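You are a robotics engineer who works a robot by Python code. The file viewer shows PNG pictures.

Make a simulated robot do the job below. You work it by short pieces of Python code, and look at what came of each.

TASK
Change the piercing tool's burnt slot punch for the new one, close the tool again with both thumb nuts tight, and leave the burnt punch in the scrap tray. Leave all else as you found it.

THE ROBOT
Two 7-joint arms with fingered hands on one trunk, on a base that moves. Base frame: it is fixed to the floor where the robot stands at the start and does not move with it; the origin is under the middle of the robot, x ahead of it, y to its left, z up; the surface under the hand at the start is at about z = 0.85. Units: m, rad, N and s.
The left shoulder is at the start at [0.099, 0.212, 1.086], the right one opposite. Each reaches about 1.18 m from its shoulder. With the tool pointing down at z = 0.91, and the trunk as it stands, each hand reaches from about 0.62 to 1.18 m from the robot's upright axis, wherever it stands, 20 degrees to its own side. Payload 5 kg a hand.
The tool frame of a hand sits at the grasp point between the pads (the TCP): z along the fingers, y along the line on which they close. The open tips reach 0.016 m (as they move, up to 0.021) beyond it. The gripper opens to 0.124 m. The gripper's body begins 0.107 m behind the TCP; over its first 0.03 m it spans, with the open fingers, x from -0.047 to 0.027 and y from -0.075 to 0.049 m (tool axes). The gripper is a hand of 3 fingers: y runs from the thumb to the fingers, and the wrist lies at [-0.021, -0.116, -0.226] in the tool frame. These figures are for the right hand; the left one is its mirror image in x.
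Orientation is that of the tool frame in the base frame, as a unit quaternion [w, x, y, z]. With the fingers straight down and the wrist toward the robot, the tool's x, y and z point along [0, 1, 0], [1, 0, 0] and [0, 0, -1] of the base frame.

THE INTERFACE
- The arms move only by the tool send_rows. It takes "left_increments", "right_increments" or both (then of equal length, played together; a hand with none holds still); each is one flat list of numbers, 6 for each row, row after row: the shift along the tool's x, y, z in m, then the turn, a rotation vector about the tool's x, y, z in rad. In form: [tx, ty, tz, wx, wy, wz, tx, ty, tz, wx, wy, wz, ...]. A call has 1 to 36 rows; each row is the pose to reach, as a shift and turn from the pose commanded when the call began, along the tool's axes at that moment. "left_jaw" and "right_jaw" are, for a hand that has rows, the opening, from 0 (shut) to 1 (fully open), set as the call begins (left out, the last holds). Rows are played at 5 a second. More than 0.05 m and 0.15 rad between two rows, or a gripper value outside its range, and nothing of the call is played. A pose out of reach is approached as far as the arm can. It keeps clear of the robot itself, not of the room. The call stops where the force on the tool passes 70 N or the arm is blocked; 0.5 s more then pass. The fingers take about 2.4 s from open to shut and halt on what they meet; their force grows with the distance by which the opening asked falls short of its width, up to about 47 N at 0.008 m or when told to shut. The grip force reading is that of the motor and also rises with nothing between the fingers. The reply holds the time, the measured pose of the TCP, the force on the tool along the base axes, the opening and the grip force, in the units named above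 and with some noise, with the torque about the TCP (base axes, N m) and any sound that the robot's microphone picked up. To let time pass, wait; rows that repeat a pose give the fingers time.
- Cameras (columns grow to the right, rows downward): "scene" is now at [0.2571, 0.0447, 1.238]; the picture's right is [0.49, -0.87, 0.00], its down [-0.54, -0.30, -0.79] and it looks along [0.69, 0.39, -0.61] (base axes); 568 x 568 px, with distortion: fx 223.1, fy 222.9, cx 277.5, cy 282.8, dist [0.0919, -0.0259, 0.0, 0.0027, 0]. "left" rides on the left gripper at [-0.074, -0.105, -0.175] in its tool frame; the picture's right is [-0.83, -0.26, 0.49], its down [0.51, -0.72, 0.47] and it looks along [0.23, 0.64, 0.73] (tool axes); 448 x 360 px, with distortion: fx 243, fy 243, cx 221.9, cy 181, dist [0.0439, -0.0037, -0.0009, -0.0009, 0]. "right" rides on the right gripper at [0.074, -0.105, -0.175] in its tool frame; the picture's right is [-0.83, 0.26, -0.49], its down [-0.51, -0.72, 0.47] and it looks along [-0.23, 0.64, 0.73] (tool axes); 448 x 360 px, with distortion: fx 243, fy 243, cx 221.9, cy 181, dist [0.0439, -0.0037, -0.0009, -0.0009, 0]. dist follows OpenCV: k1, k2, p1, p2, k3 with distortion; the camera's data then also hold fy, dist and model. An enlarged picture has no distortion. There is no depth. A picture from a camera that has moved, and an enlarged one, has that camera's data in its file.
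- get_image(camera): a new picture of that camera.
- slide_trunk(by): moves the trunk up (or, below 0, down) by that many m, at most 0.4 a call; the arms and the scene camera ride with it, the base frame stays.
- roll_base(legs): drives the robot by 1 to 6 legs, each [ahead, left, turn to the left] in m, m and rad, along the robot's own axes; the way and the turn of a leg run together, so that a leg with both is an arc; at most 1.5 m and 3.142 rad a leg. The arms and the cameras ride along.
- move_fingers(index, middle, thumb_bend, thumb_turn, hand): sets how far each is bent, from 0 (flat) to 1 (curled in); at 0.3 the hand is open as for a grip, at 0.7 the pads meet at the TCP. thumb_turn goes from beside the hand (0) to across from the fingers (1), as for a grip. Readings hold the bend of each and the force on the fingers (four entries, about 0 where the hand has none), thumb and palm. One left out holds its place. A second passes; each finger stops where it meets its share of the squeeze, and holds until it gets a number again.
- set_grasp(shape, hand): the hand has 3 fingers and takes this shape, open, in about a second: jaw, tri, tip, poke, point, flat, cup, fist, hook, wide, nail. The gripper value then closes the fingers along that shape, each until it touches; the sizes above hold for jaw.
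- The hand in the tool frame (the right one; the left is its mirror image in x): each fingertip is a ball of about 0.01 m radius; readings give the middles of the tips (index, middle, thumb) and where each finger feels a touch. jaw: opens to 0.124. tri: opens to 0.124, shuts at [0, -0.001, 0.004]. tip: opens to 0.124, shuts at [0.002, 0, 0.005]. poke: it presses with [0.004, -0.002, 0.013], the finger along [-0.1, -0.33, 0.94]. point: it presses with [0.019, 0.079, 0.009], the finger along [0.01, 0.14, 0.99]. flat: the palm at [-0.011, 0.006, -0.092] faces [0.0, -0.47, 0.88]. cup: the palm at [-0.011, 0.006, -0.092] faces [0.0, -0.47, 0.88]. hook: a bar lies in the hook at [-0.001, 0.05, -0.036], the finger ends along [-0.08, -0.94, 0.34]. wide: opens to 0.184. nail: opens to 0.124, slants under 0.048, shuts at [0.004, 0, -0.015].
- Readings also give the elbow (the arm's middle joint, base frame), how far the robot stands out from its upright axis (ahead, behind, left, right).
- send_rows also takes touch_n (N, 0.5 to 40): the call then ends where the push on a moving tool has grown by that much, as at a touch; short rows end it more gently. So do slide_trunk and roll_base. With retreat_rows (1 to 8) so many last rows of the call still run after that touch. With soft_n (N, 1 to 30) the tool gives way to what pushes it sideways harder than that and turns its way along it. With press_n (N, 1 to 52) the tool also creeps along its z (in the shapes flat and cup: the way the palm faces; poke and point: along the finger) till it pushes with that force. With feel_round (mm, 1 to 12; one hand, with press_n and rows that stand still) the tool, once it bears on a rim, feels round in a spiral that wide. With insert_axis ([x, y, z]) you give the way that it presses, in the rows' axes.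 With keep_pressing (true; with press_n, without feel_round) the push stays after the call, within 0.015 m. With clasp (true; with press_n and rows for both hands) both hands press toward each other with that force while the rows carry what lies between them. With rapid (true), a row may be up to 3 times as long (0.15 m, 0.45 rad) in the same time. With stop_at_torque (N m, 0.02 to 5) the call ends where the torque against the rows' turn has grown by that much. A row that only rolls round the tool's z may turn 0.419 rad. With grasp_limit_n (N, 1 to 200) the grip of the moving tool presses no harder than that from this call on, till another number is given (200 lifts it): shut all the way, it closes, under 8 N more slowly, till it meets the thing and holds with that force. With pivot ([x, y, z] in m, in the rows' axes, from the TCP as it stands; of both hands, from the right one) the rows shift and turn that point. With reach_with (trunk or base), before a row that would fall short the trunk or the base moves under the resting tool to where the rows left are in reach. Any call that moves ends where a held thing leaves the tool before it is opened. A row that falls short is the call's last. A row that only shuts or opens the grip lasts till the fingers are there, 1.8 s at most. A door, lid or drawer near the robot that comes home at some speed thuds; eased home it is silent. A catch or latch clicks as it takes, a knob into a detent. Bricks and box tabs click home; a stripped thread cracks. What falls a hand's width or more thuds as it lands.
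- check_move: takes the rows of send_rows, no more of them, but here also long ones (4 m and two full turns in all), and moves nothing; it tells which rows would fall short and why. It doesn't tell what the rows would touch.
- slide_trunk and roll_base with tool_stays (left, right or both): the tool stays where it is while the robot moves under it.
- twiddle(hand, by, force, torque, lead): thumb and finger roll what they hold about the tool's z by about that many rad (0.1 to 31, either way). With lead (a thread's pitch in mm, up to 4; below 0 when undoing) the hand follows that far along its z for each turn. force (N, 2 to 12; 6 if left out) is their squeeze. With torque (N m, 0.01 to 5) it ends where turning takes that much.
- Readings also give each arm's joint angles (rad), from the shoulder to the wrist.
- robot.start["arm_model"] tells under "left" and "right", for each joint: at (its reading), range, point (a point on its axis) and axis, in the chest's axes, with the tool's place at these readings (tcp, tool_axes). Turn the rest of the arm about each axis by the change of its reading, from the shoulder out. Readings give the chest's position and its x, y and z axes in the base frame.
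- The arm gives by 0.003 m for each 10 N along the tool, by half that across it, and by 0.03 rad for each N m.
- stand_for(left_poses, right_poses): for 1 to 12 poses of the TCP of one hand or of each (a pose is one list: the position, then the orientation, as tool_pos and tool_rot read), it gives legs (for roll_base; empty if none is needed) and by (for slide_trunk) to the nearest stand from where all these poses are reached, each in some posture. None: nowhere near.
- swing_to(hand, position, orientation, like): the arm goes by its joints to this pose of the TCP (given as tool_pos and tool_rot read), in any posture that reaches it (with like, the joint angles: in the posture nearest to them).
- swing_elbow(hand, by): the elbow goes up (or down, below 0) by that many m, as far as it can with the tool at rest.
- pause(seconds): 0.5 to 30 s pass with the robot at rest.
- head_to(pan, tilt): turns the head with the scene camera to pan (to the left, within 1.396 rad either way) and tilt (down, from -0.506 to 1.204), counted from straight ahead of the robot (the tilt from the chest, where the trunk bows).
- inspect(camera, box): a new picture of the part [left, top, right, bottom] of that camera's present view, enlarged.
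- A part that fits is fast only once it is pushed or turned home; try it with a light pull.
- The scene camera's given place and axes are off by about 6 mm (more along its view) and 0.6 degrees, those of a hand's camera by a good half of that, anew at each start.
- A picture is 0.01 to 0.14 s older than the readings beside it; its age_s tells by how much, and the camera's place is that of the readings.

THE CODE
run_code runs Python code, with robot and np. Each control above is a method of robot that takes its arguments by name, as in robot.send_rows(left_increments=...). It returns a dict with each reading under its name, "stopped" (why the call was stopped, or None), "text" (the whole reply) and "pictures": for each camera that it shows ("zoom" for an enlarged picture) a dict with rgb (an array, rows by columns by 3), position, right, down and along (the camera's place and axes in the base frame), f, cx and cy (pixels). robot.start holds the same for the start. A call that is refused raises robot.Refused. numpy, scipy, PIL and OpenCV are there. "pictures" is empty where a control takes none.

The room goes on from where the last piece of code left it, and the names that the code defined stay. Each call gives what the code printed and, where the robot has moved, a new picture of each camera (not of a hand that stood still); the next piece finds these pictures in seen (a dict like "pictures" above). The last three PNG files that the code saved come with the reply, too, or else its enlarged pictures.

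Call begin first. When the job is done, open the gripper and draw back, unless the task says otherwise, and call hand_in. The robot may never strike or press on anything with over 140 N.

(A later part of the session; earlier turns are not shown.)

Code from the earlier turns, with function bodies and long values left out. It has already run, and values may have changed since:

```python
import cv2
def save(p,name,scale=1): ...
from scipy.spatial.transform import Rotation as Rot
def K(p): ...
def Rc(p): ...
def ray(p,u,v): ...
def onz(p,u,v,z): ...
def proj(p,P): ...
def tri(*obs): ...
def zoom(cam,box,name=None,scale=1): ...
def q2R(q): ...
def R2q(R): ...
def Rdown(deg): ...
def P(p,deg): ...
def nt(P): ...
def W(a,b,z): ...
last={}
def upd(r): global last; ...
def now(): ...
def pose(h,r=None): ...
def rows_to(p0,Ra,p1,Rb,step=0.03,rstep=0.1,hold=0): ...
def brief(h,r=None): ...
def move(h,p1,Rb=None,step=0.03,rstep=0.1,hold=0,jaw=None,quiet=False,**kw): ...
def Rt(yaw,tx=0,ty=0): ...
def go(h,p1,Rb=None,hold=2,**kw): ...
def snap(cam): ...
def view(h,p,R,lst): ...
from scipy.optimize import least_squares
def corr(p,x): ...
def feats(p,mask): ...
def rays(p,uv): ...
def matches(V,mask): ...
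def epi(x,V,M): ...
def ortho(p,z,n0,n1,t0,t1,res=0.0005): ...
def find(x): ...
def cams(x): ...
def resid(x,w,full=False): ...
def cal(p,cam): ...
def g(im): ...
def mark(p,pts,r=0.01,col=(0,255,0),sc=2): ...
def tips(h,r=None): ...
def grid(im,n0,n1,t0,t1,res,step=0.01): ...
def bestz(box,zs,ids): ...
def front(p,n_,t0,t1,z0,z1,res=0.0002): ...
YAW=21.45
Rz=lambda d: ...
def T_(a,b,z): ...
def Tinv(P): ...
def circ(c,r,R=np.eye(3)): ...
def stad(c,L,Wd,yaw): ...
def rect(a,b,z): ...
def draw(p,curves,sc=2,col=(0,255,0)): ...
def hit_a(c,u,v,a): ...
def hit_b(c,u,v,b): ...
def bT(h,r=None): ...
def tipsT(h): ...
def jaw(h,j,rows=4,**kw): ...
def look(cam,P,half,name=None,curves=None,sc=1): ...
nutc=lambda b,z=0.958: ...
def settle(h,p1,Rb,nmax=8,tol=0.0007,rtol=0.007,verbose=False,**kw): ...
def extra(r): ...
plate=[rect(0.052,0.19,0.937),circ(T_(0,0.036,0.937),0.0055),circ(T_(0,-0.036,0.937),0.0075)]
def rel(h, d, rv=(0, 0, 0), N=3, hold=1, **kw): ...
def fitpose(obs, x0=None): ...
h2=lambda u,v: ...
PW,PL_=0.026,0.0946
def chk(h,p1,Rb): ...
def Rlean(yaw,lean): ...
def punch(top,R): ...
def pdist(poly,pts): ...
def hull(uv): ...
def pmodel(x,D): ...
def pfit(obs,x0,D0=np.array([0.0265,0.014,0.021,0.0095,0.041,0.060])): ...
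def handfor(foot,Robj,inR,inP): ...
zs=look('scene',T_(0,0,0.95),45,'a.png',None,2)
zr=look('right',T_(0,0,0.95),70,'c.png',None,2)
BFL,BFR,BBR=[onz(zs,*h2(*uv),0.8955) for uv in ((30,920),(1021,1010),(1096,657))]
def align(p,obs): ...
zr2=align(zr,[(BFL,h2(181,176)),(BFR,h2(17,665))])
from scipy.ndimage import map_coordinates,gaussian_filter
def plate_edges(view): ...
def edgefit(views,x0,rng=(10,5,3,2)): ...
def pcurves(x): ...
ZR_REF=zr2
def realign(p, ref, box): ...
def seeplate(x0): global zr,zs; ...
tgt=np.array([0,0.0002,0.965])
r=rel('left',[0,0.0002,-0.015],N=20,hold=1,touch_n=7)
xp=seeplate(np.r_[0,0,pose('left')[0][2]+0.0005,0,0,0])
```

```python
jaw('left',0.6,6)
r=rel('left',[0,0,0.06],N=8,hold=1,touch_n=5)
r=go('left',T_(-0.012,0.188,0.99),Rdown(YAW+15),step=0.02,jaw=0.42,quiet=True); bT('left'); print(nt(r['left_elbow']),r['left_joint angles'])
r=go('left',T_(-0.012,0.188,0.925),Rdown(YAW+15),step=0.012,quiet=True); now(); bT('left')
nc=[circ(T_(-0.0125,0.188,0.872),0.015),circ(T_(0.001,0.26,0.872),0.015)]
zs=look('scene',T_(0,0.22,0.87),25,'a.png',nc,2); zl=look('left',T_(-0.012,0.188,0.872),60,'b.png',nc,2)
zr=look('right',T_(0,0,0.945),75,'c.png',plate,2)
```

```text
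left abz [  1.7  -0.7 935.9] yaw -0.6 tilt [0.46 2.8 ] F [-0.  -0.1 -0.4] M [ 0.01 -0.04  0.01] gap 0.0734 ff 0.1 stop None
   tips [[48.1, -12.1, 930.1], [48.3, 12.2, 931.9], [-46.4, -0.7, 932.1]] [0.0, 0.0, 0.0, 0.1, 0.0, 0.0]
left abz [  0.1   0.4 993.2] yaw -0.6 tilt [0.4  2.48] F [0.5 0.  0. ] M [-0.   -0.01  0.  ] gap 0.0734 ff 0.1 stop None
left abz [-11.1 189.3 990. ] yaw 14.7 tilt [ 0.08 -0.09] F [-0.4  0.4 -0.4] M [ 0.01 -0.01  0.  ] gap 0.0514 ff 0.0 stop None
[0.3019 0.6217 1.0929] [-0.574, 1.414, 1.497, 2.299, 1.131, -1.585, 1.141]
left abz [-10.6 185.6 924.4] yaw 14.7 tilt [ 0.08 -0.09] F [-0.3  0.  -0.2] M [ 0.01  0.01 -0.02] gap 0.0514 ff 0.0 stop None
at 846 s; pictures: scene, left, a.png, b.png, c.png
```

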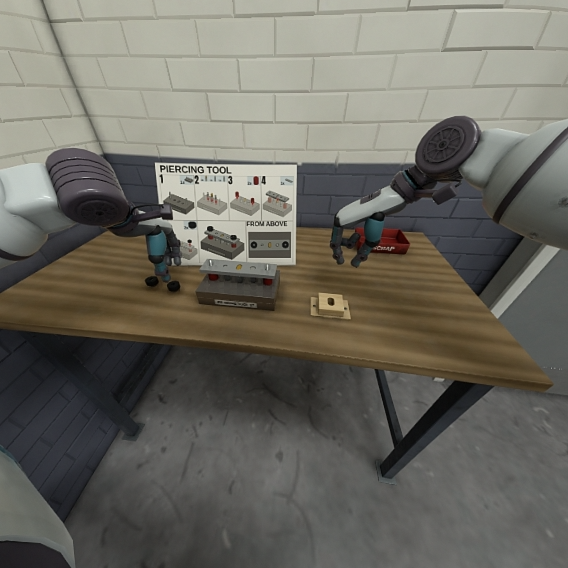

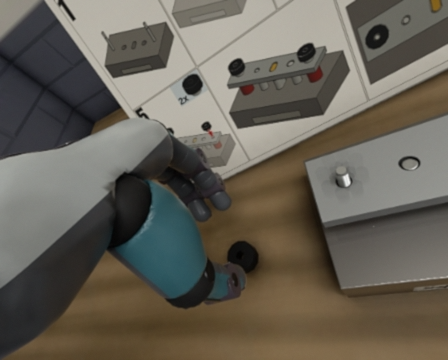

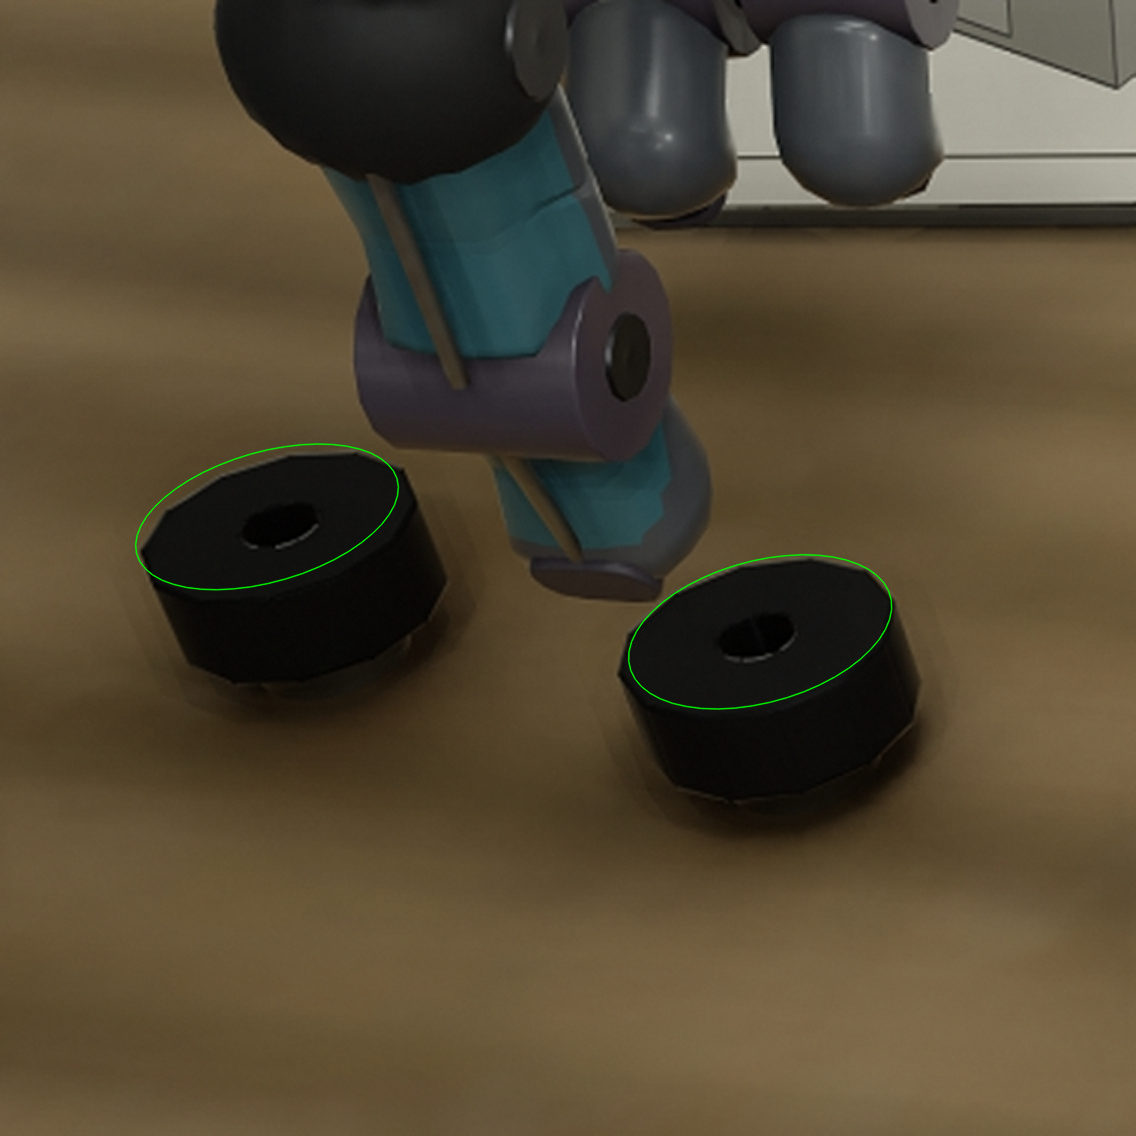

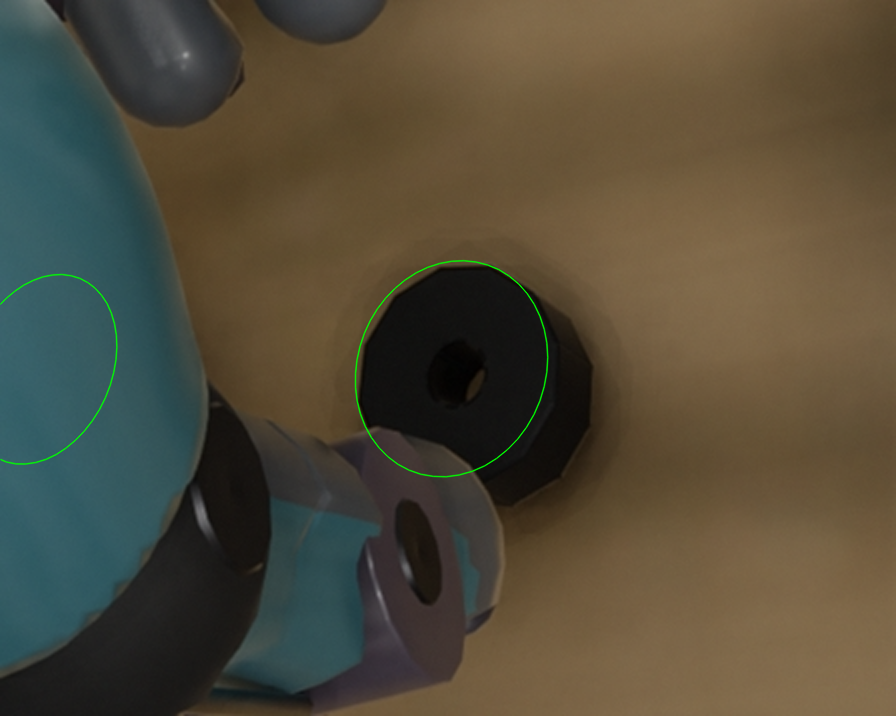

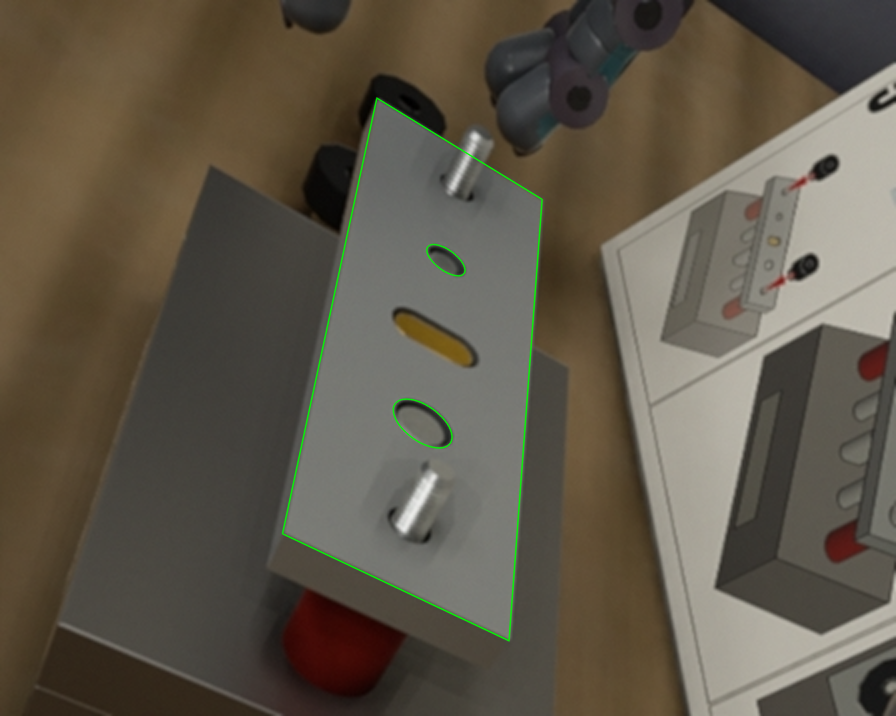

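```python
N1=onz(zs,*h2(757,637),0.872); N2=onz(zs,*h2(281,526),0.872); print(Tinv(N1),Tinv(N2),Tinv(onz(zl,*h2(456,374),0.872)))
Rn=Rdown(YAW+15)
settle('left',T_(-0.013,0.1878,0.8715)-Rn@[0,0.0012,0],Rn,step=0.008,touch_n=4,nmax=4); print(tipsT('left'))
jaw('left',0.0,10,grasp_limit_n=15); now(); bT('left'); print(last['left_fingertips'],last.get('left_touch'))
zl=look('left',pose('left')[0],60,'c.png',None,2)
r=rel('left',[0,0,0.03],N=6,hold=1); r=rel('left',[0,0,0.095],N=8,hold=1)
Rs=Rdown(YAW+60)
r=go('left',T_(0,0.0738,0.995)-Rs@[0,0.0012,0],Rs,step=0.015,rstep=0.08,quiet=True); bT('left')
settle('left',T_(0,0.0738,0.98)-Rs@[0,0.0012,0],Rs,step=0.005,touch_n=3,nmax=3)
zs=look('scene',T_(0,0.074,0.96),18,'a.png',None,2); zr=look('right',T_(0,0.074,0.96),35,'b.png',None,2);zl=look('left',pose('left')[0],50,'c.png',None,2)
```

```text
[-0.0139  0.1878  0.872 ] [-0.0009  0.2571  0.872 ] [-0.0139  0.187   0.872 ]
[1] left abz [-14.4 187.2 871.2] yaw 15.2 tilt [ 0.08 -0.09] F [-0.   0.2 -0.1] M [-0.01 -0.02  0.01] gap 0.0514 ff 0.0 stop None
[[22.7, 184.9, 866.5], [17.3, 208.0, 867.0], [-50.0, 178.2, 866.5]]
left abz [-14.4 187.2 870.9] yaw 15.2 tilt [ 0.08 -0.09] F [ 0.1 -0.   0.1] M [0.02 0.03 0.  ] gap 0.0213 ff 10.8 stop None
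   tips [[6.7, 180.2, 865.1], [2.8, 205.0, 866.0], [-35.4, 181.3, 866.8]] [4.7, 6.0, 0.0, 0.1, 10.6, 0.0]
left abz [-14.4 187.2 870.9] yaw 15.2 tilt [ 0.08 -0.09] F [0.3 0.1 0. ] M [0.   0.   0.02] gap 0.0213 ff 10.6 stop None
[[-0.0123, 0.0185, 0.0058], [0.0127, 0.0212, 0.0049], [-0.0002, -0.0218, 0.0041]] [[-0.0063, 0.0127, 0.0055], [0.0082, 0.0156, 0.0048], [-0.0013, -0.0138, 0.0037]]
left abz [-14.1 188.  902.1] yaw 15.2 tilt [ 0.08 -0.09] F [ 0.5  0.  -1. ] M [-0.03 -0.01  0.  ] gap 0.0207 ff 14.8 stop None
left abz [-15.3 189.1 998. ] yaw 15.2 tilt [ 0.08 -0.09] F [-0.5  0.1 -0.8] M [ 0.04 -0.01  0.01] gap 0.0209 ff 14.9 stop None
left abz [ -0.6  71.8 993.8] yaw 59.9 tilt [ 0.05 -0.15] F [-0.3  0.1 -1. ] M [ 0.    0.01 -0.03] gap 0.0214 ff 15.4 stop None
[2] left abz [  0.2  73.1 979.9] yaw 59.9 tilt [-0.2  -0.16] F [-0.4  0.  -0.8] M [ 0.02  0.01 -0.02] gap 0.0214 ff 15.1 stop None
at 866 s; pictures: scene, left, a.png, b.png, c.png
```

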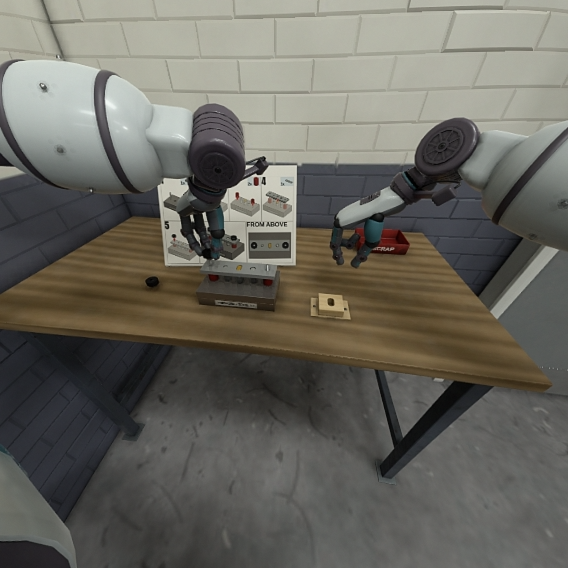

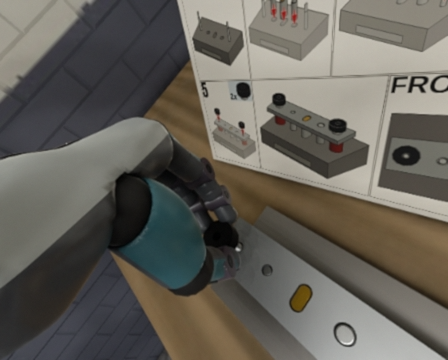

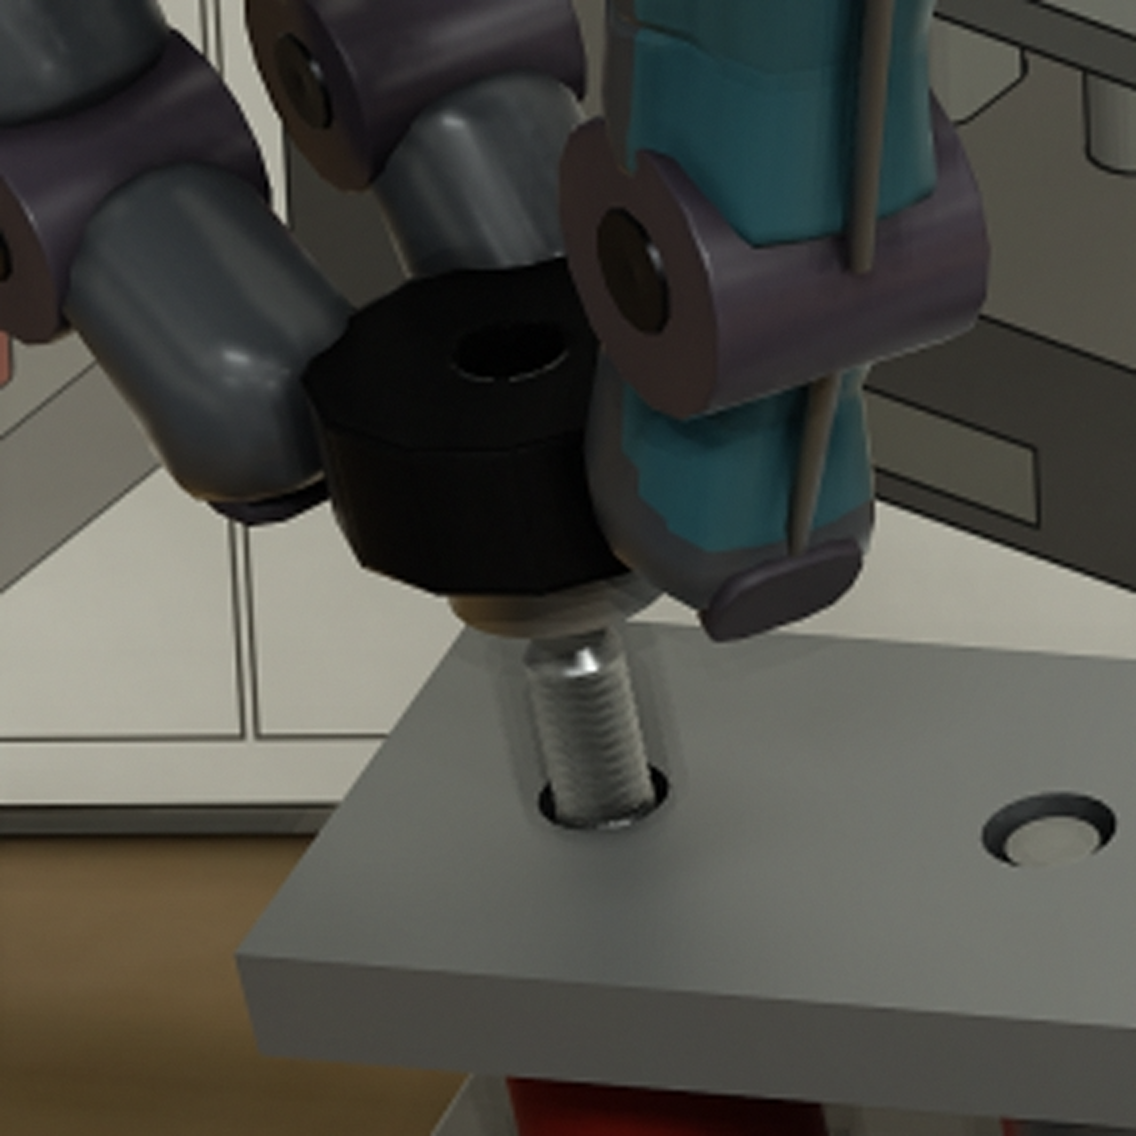

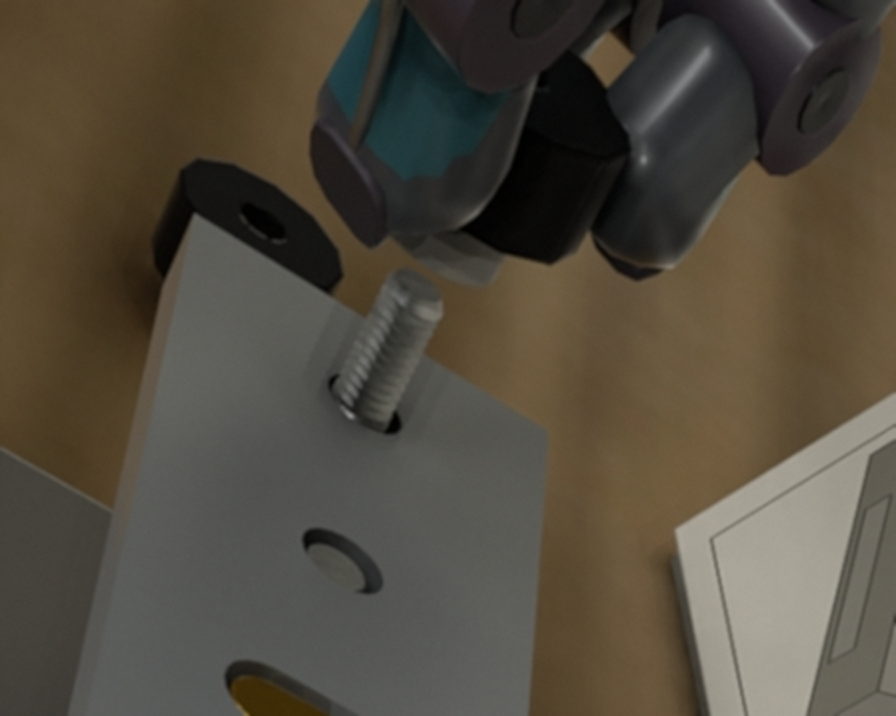

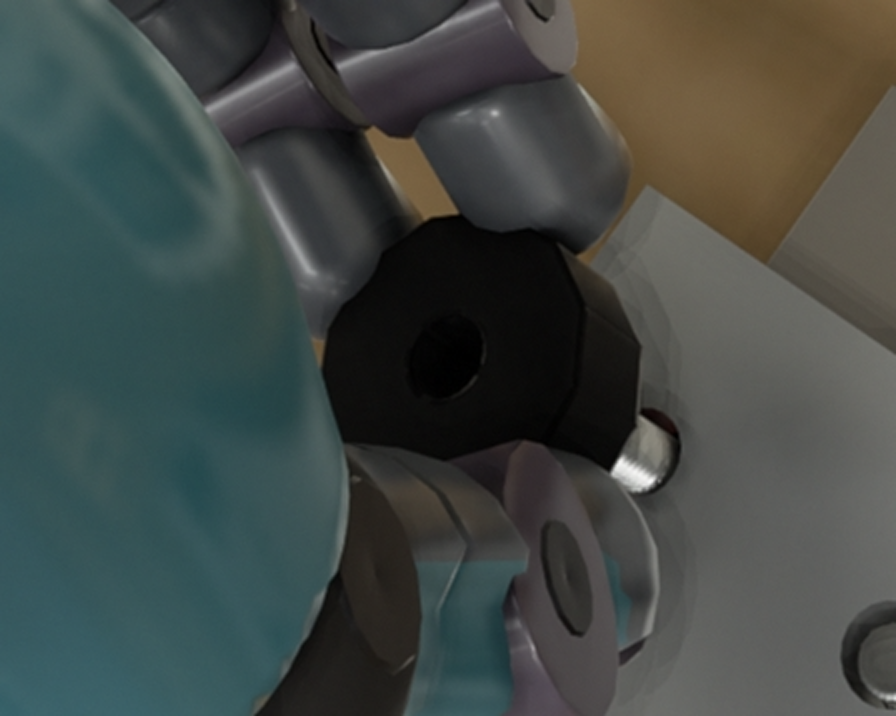

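```python
print('stud top',Tinv(tri((zs,*h2(574,643)),(zr,*h2(419,290)))[0]),'plate hole s',Tinv(onz(zs,*h2(603,797),0.9372)),'l',Tinv(onz(zl,*h2(647,451),0.9372)))
H=onz(zs,*h2(603,797),0.9372); zl2=align(zl,[(H,h2(647,451))])
X,e=tri((zs,*h2(508,351)),(zl2,*h2(447,356))); print('nut top',Tinv(X),e)
cv=[circ(X,0.015),circ(X-[0,0,0.013],0.015),circ(X-[0,0,0.021],0.009),circ(T_(0,0.0738,0.952),0.003)]
save(np.hstack([draw(zs,cv,2)[200:916,200:900],draw(zr,cv,2)[:,250:700]]),'a.png')
```

```text
stud top [0.0001 0.0737 0.9523] plate hole s [0.0002 0.0741 0.9372] l [0.0029 0.0742 0.9372]
  align [-0.9  1.4 -0.3 -3.3 -2.1  0.8] [-0.1  0.1]
nut top [-0.0022  0.0729  0.9808] [0.0002 0.0002]
at 866 s; pictures: a.png
```

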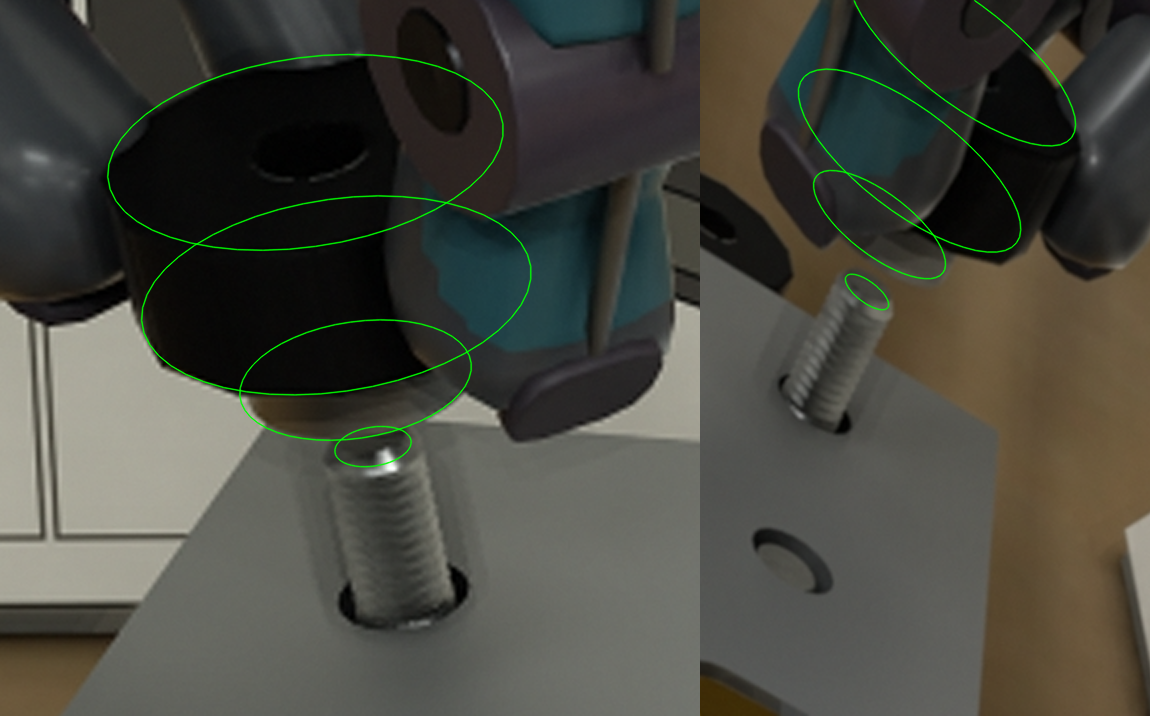

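```python
r=rel('left',[0.0016,0.0006,-0.005],N=5,hold=2,touch_n=3)
r=rel('left',[0,0,-0.014],N=20,hold=1,touch_n=3.5); now(); bT('left')
zs=look('scene',T_(0,0.074,0.955),18,'a.png',None,2); zr=look('right',T_(0,0.074,0.955),35,'b.png',None,2)
```

```text
left abz [ -0.4  73.  975.6] yaw 59.9 tilt [-0.2  -0.16] F [-0.4  0.3 -0.9] M [ 0.    0.   -0.02] gap 0.0214 ff 15.2 stop None
left abz [  1.6  73.1 962.9] yaw 59.9 tilt [-0.05 -0.1 ] F [0.2 0.8 1.9] M [ 0.05 -0.04  0.  ] gap 0.0218 ff 15.1 stop None
left abz [  1.5  73.1 962.8] yaw 59.9 tilt [-0.15 -0.05] F [0.  0.6 2. ] M [ 0.04 -0.01  0.  ] gap 0.0218 ff 14.9 stop None
at 872 s; pictures: scene, left, a.png, b.png
```

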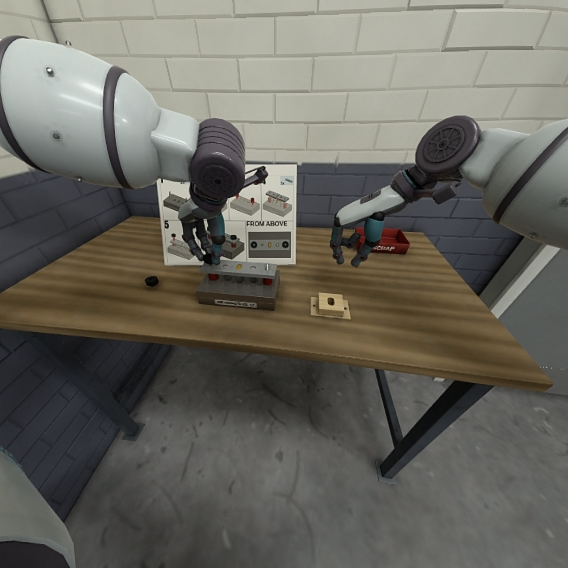

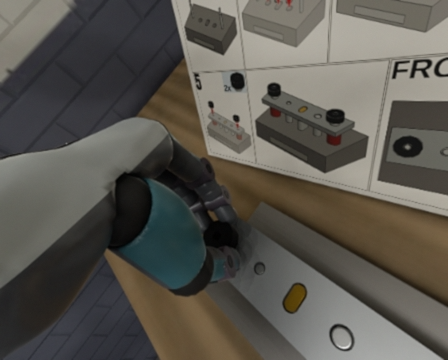

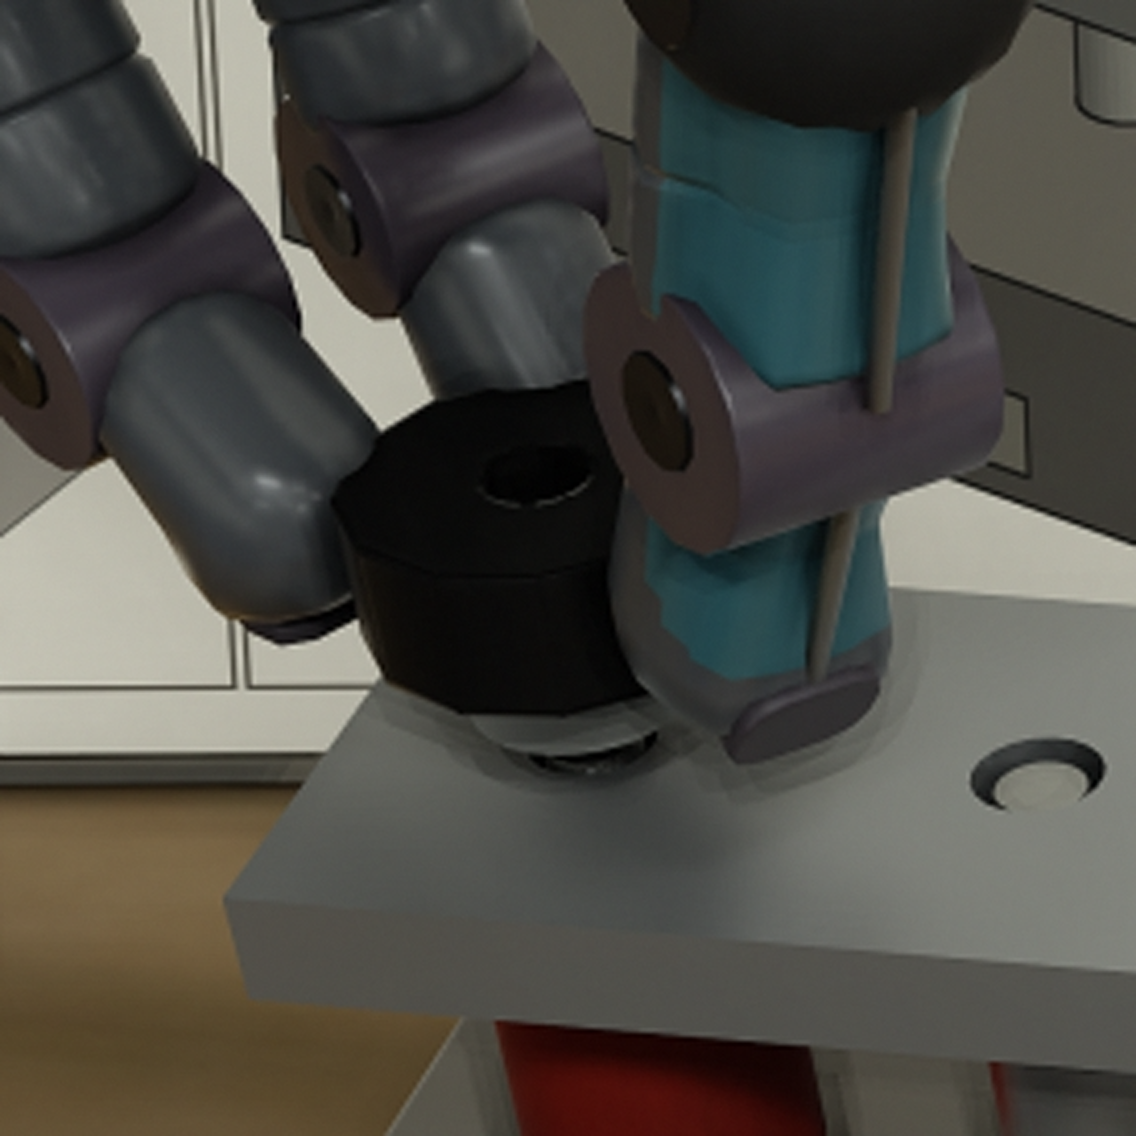

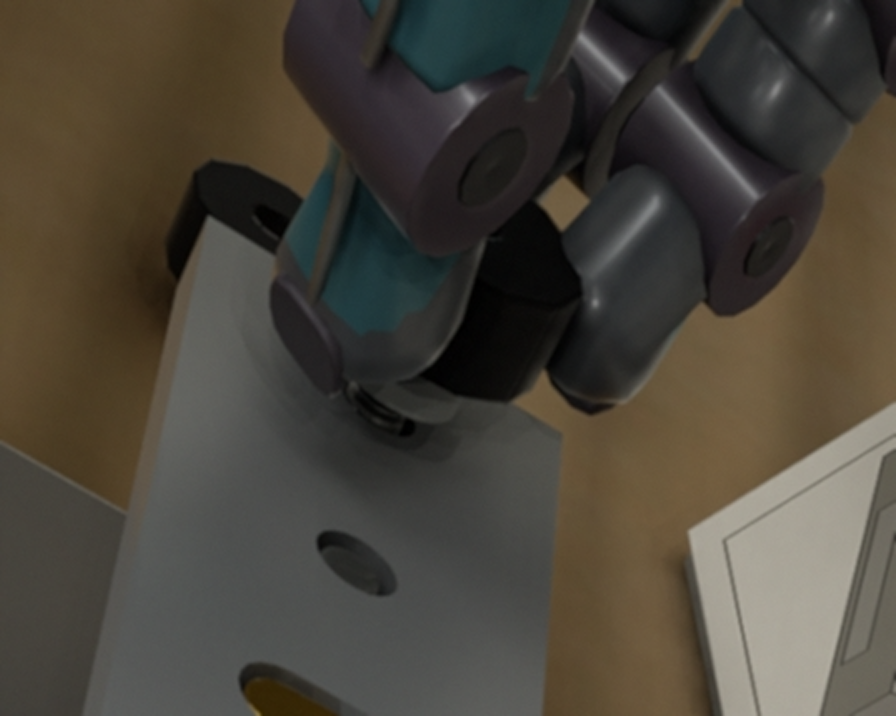

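```python
def turn(h,ang,dz=0,step=0.1,piv=(0,0.001,0),**kw):
    N=int(np.ceil(abs(ang)/step)); rows=[[0,0,dz*k/N,0,0,ang*k/N] for k in range(1,N+1)]; rows+=[rows[-1]]*2
    r=upd(robot.send_rows(**{h+'_increments':[float(x) for x in np.ravel(rows)]},pivot=list(piv),**kw)); bT(h); extra(r); return r
turn('left',0.7,0.0002,stop_at_torque=0.15); turn('left',0.7,0.0002,stop_at_torque=0.15); print(nt(last['left_elbow']))
r=rel('left',[0,0,0.003],N=4,hold=2,touch_n=6)
zs=look('scene',T_(0,0.074,0.955),18,'a.png',None,1); zr=look('right',T_(0,0.074,0.955),35,'b.png',None,2)
```

```text
left abz [  0.7  73.9 963.1] yaw 19.8 tilt [-0.08 -0.08] F [-1.4 -2.4  1.8] M [-0.03  0.06  0.05] gap 0.0198 ff 15.1 stop None
left abz [ -0.8  72.2 962.8] yaw -20.3 tilt [ 0.2  -0.16] F [-4.6 -2.7  2.9] M [-0.01  0.08  0.01] gap 0.0201 ff 14.5 stop None
[0.3542 0.6037 1.0744]
left abz [ -0.5  72.1 963.1] yaw -20.3 tilt [ 0.09 -0.21] F [-5.6 -1.3 -1.3] M [-0.    0.1   0.09] gap 0.0197 ff 14.8 stop None
at 877 s; pictures: scene, left, a.png, b.png
```

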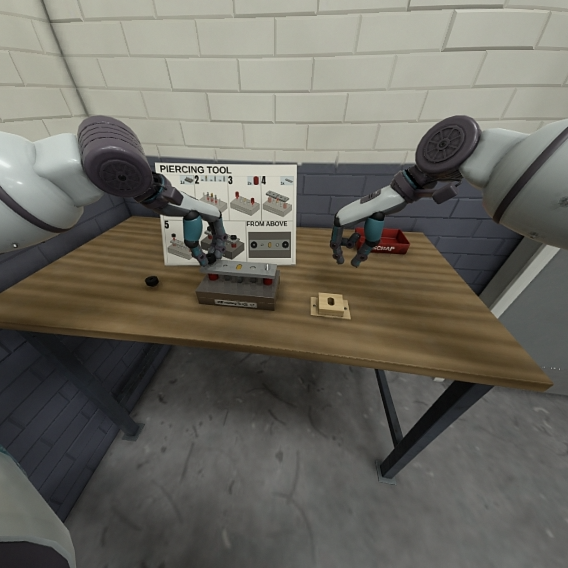

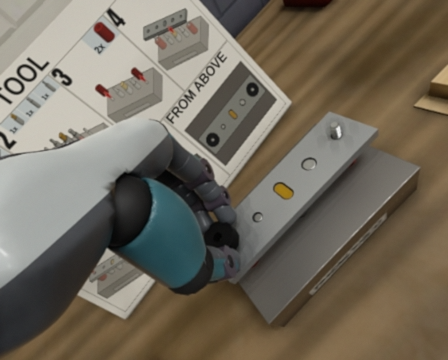

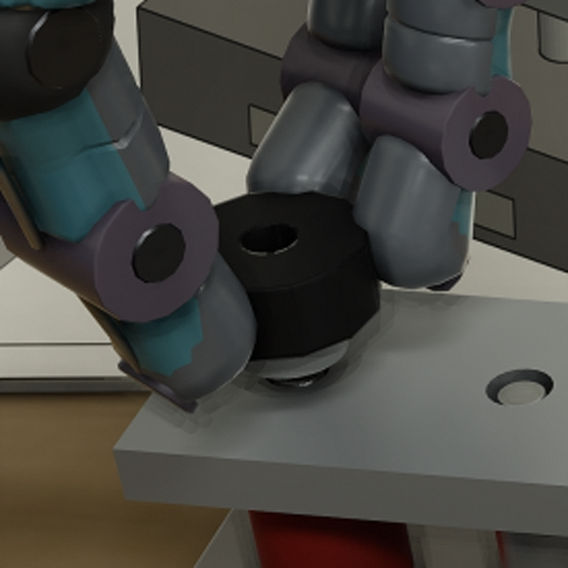

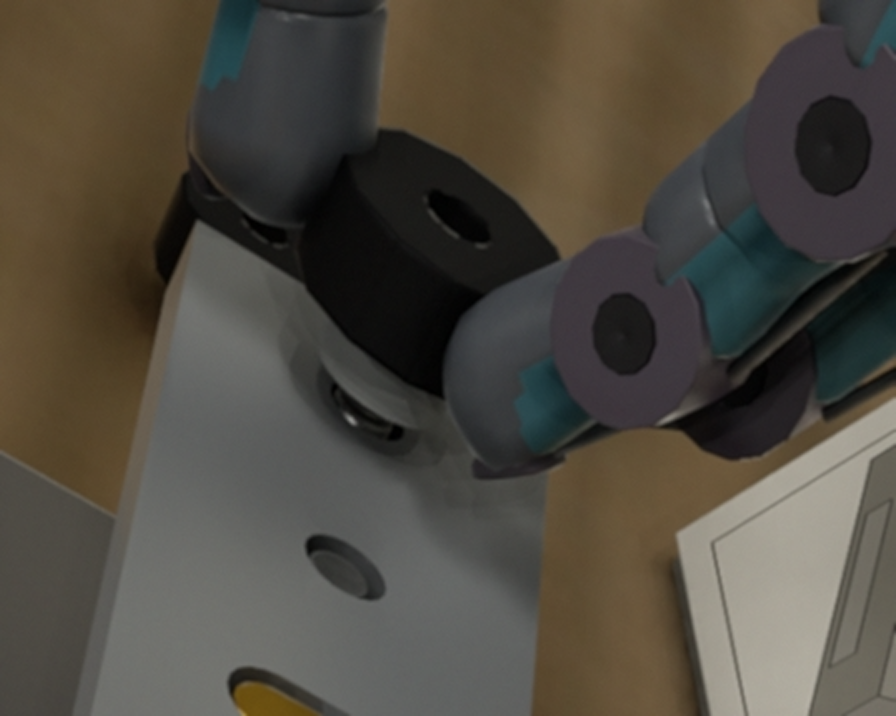

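```python
jaw('left',0.42,6)
r=go('left',T_(0,0.0738,1.0),Rdown(YAW+10),step=0.008,quiet=True); bT('left')
zs=look('scene',T_(0,0.074,0.955),18,'c.png',nutc(0.0738,0.963),1)
upd(robot.set_grasp(shape='tip',hand='left')); jaw('left',0.38,6)
settle('left',T_(0,0.0738,0.962),Rdown(YAW+10),step=0.008,touch_n=4,nmax=5)
r=upd(robot.twiddle(hand='left',by=12.56,lead=1.25,force=6,torque=0.12)); bT('left'); extra(r); print(tipsT('left'))
zs=look('scene',T_(0,0.074,0.955),18,'a.png',nutc(0.0738,0.9605)+[circ(T_(0,0.0738,0.9475),0.015)],2); zr=look('right',T_(0,0.074,0.955),35,'b.png',nutc(0.0738,0.9605),2)
```

```text
left abz [ -0.9  71.9 962.9] yaw -20.2 tilt [ 0.09 -0.21] F [-0.3 -0.  -0.1] M [ 0.01 -0.01  0.02] gap 0.0516 ff 0.0 stop None
   tips [[28.1, 49.1, 958.2], [37.7, 70.9, 958.4], [-36.1, 84.6, 959.4]] [0.0, 0.0, 0.0, 0.0, 0.0, 0.1]
left abz [   2.9   77.3 1000.8] yaw 10.1 tilt [-0.07  0.09] F [-0.2 -0.1  0.4] M [-0.01  0.   -0.03] gap 0.0516 ff 0.0 stop None
left abz [   2.8   76.8 1001. ] yaw 10.0 tilt [0.02 0.16] F [-0. -0. -0.] M [ 0.    0.   -0.03] gap 0.0472 ff 0.0 stop None
   tips [[35.0, 81.8, 995.5], [-4.1, 88.5, 1057.9], [-31.2, 71.7, 997.4]] [0.0, 0.0, 0.1, 0.0, 0.0, 0.1]
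[4] left abz [ -0.1  73.8 961.3] yaw 10.0 tilt [0.02 0.16] F [0.2 0.  0.1] M [ 0.01 -0.03  0.02] gap 0.0472 ff 0.1 stop None
left abz [ -0.   75.  959.1] yaw 10.0 tilt [0.02 0.16] F [1.4 0.2 0.2] M [-0.01  0.    0.03] gap 0.0321 ff 0.0 stop None
  > fingers rolled: 12.514
  > strokes: 20
[[26.6, 76.7, 953.0], [-5.8, 86.9, 1020.6], [-29.2, 72.1, 954.7]]
at 938 s; pictures: scene, left, c.png, a.png, b.png
```

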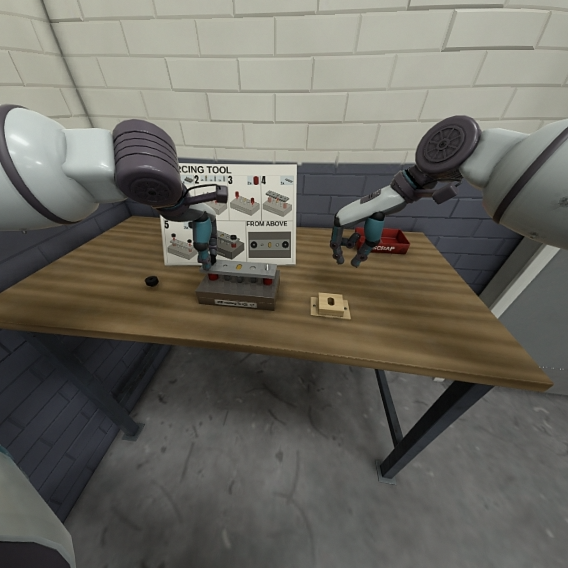

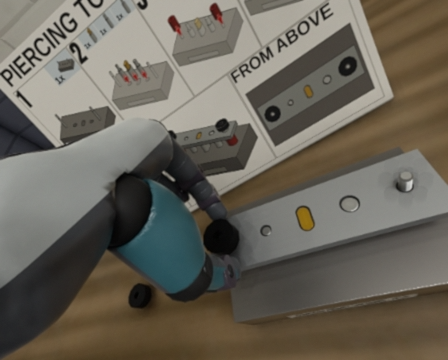

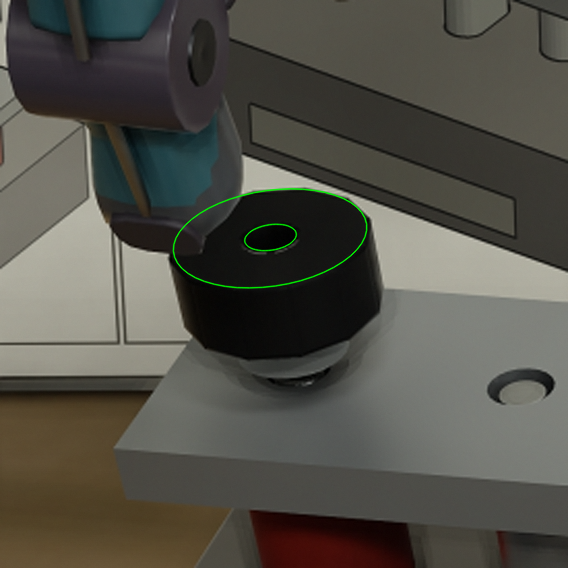

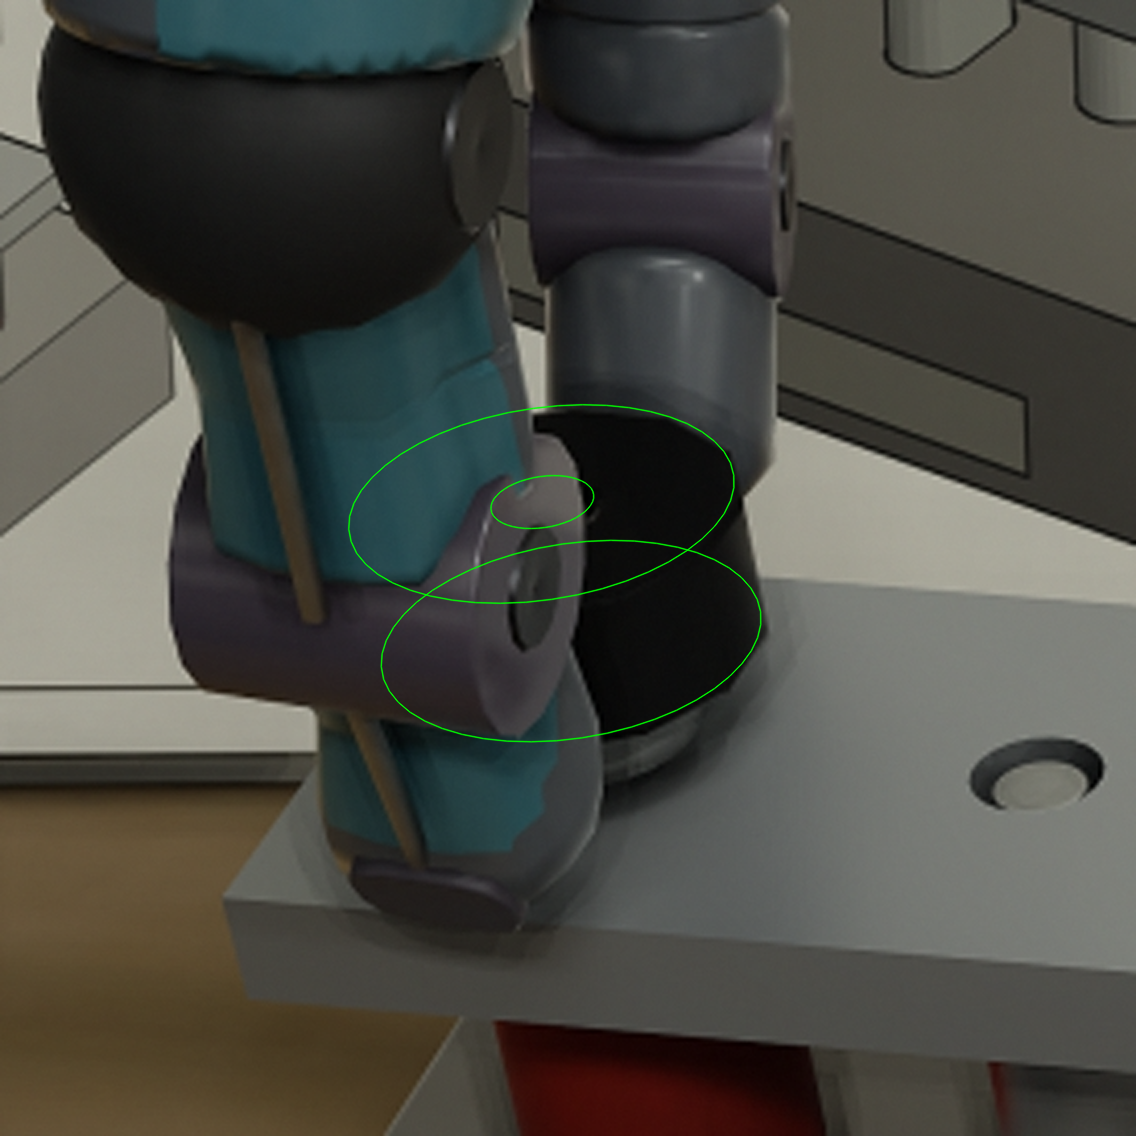

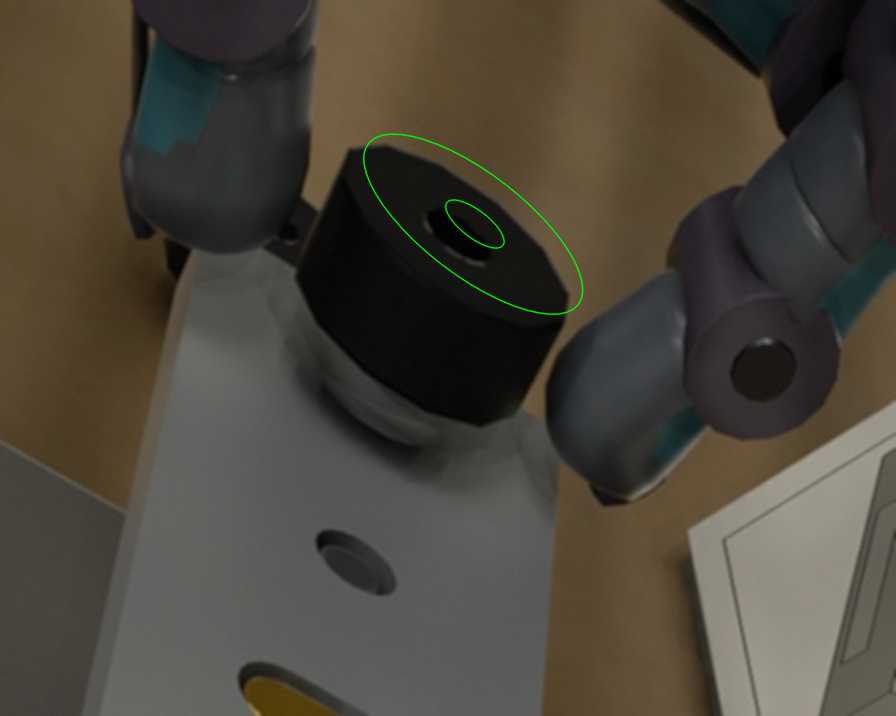

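```python
r=upd(robot.twiddle(hand='left',by=16,lead=0.8,force=8,torque=0.12)); bT('left'); extra(r); print(tipsT('left'))
zs=look('scene',T_(0,0.074,0.955),18,'a.png',nutc(0.0738,0.9582)+[circ(T_(0,0.0738,0.9451),0.015)],2); zr=look('right',T_(0,0.074,0.955),35,'b.png',None,2)
```

```text
left abz [ -0.8  73.9 956. ] yaw 10.1 tilt [ 0.04 -0.41] F [1.8 0.8 0.1] M [ 0.01 -0.   -0.01] gap 0.0333 ff 0.0 stop None
  > fingers rolled: 15.97
  > strokes: 29
[[26.0, 75.8, 950.5], [-5.2, 86.9, 1018.0], [-30.2, 69.5, 951.9]]
at 997 s; pictures: scene, a.png, b.png
```

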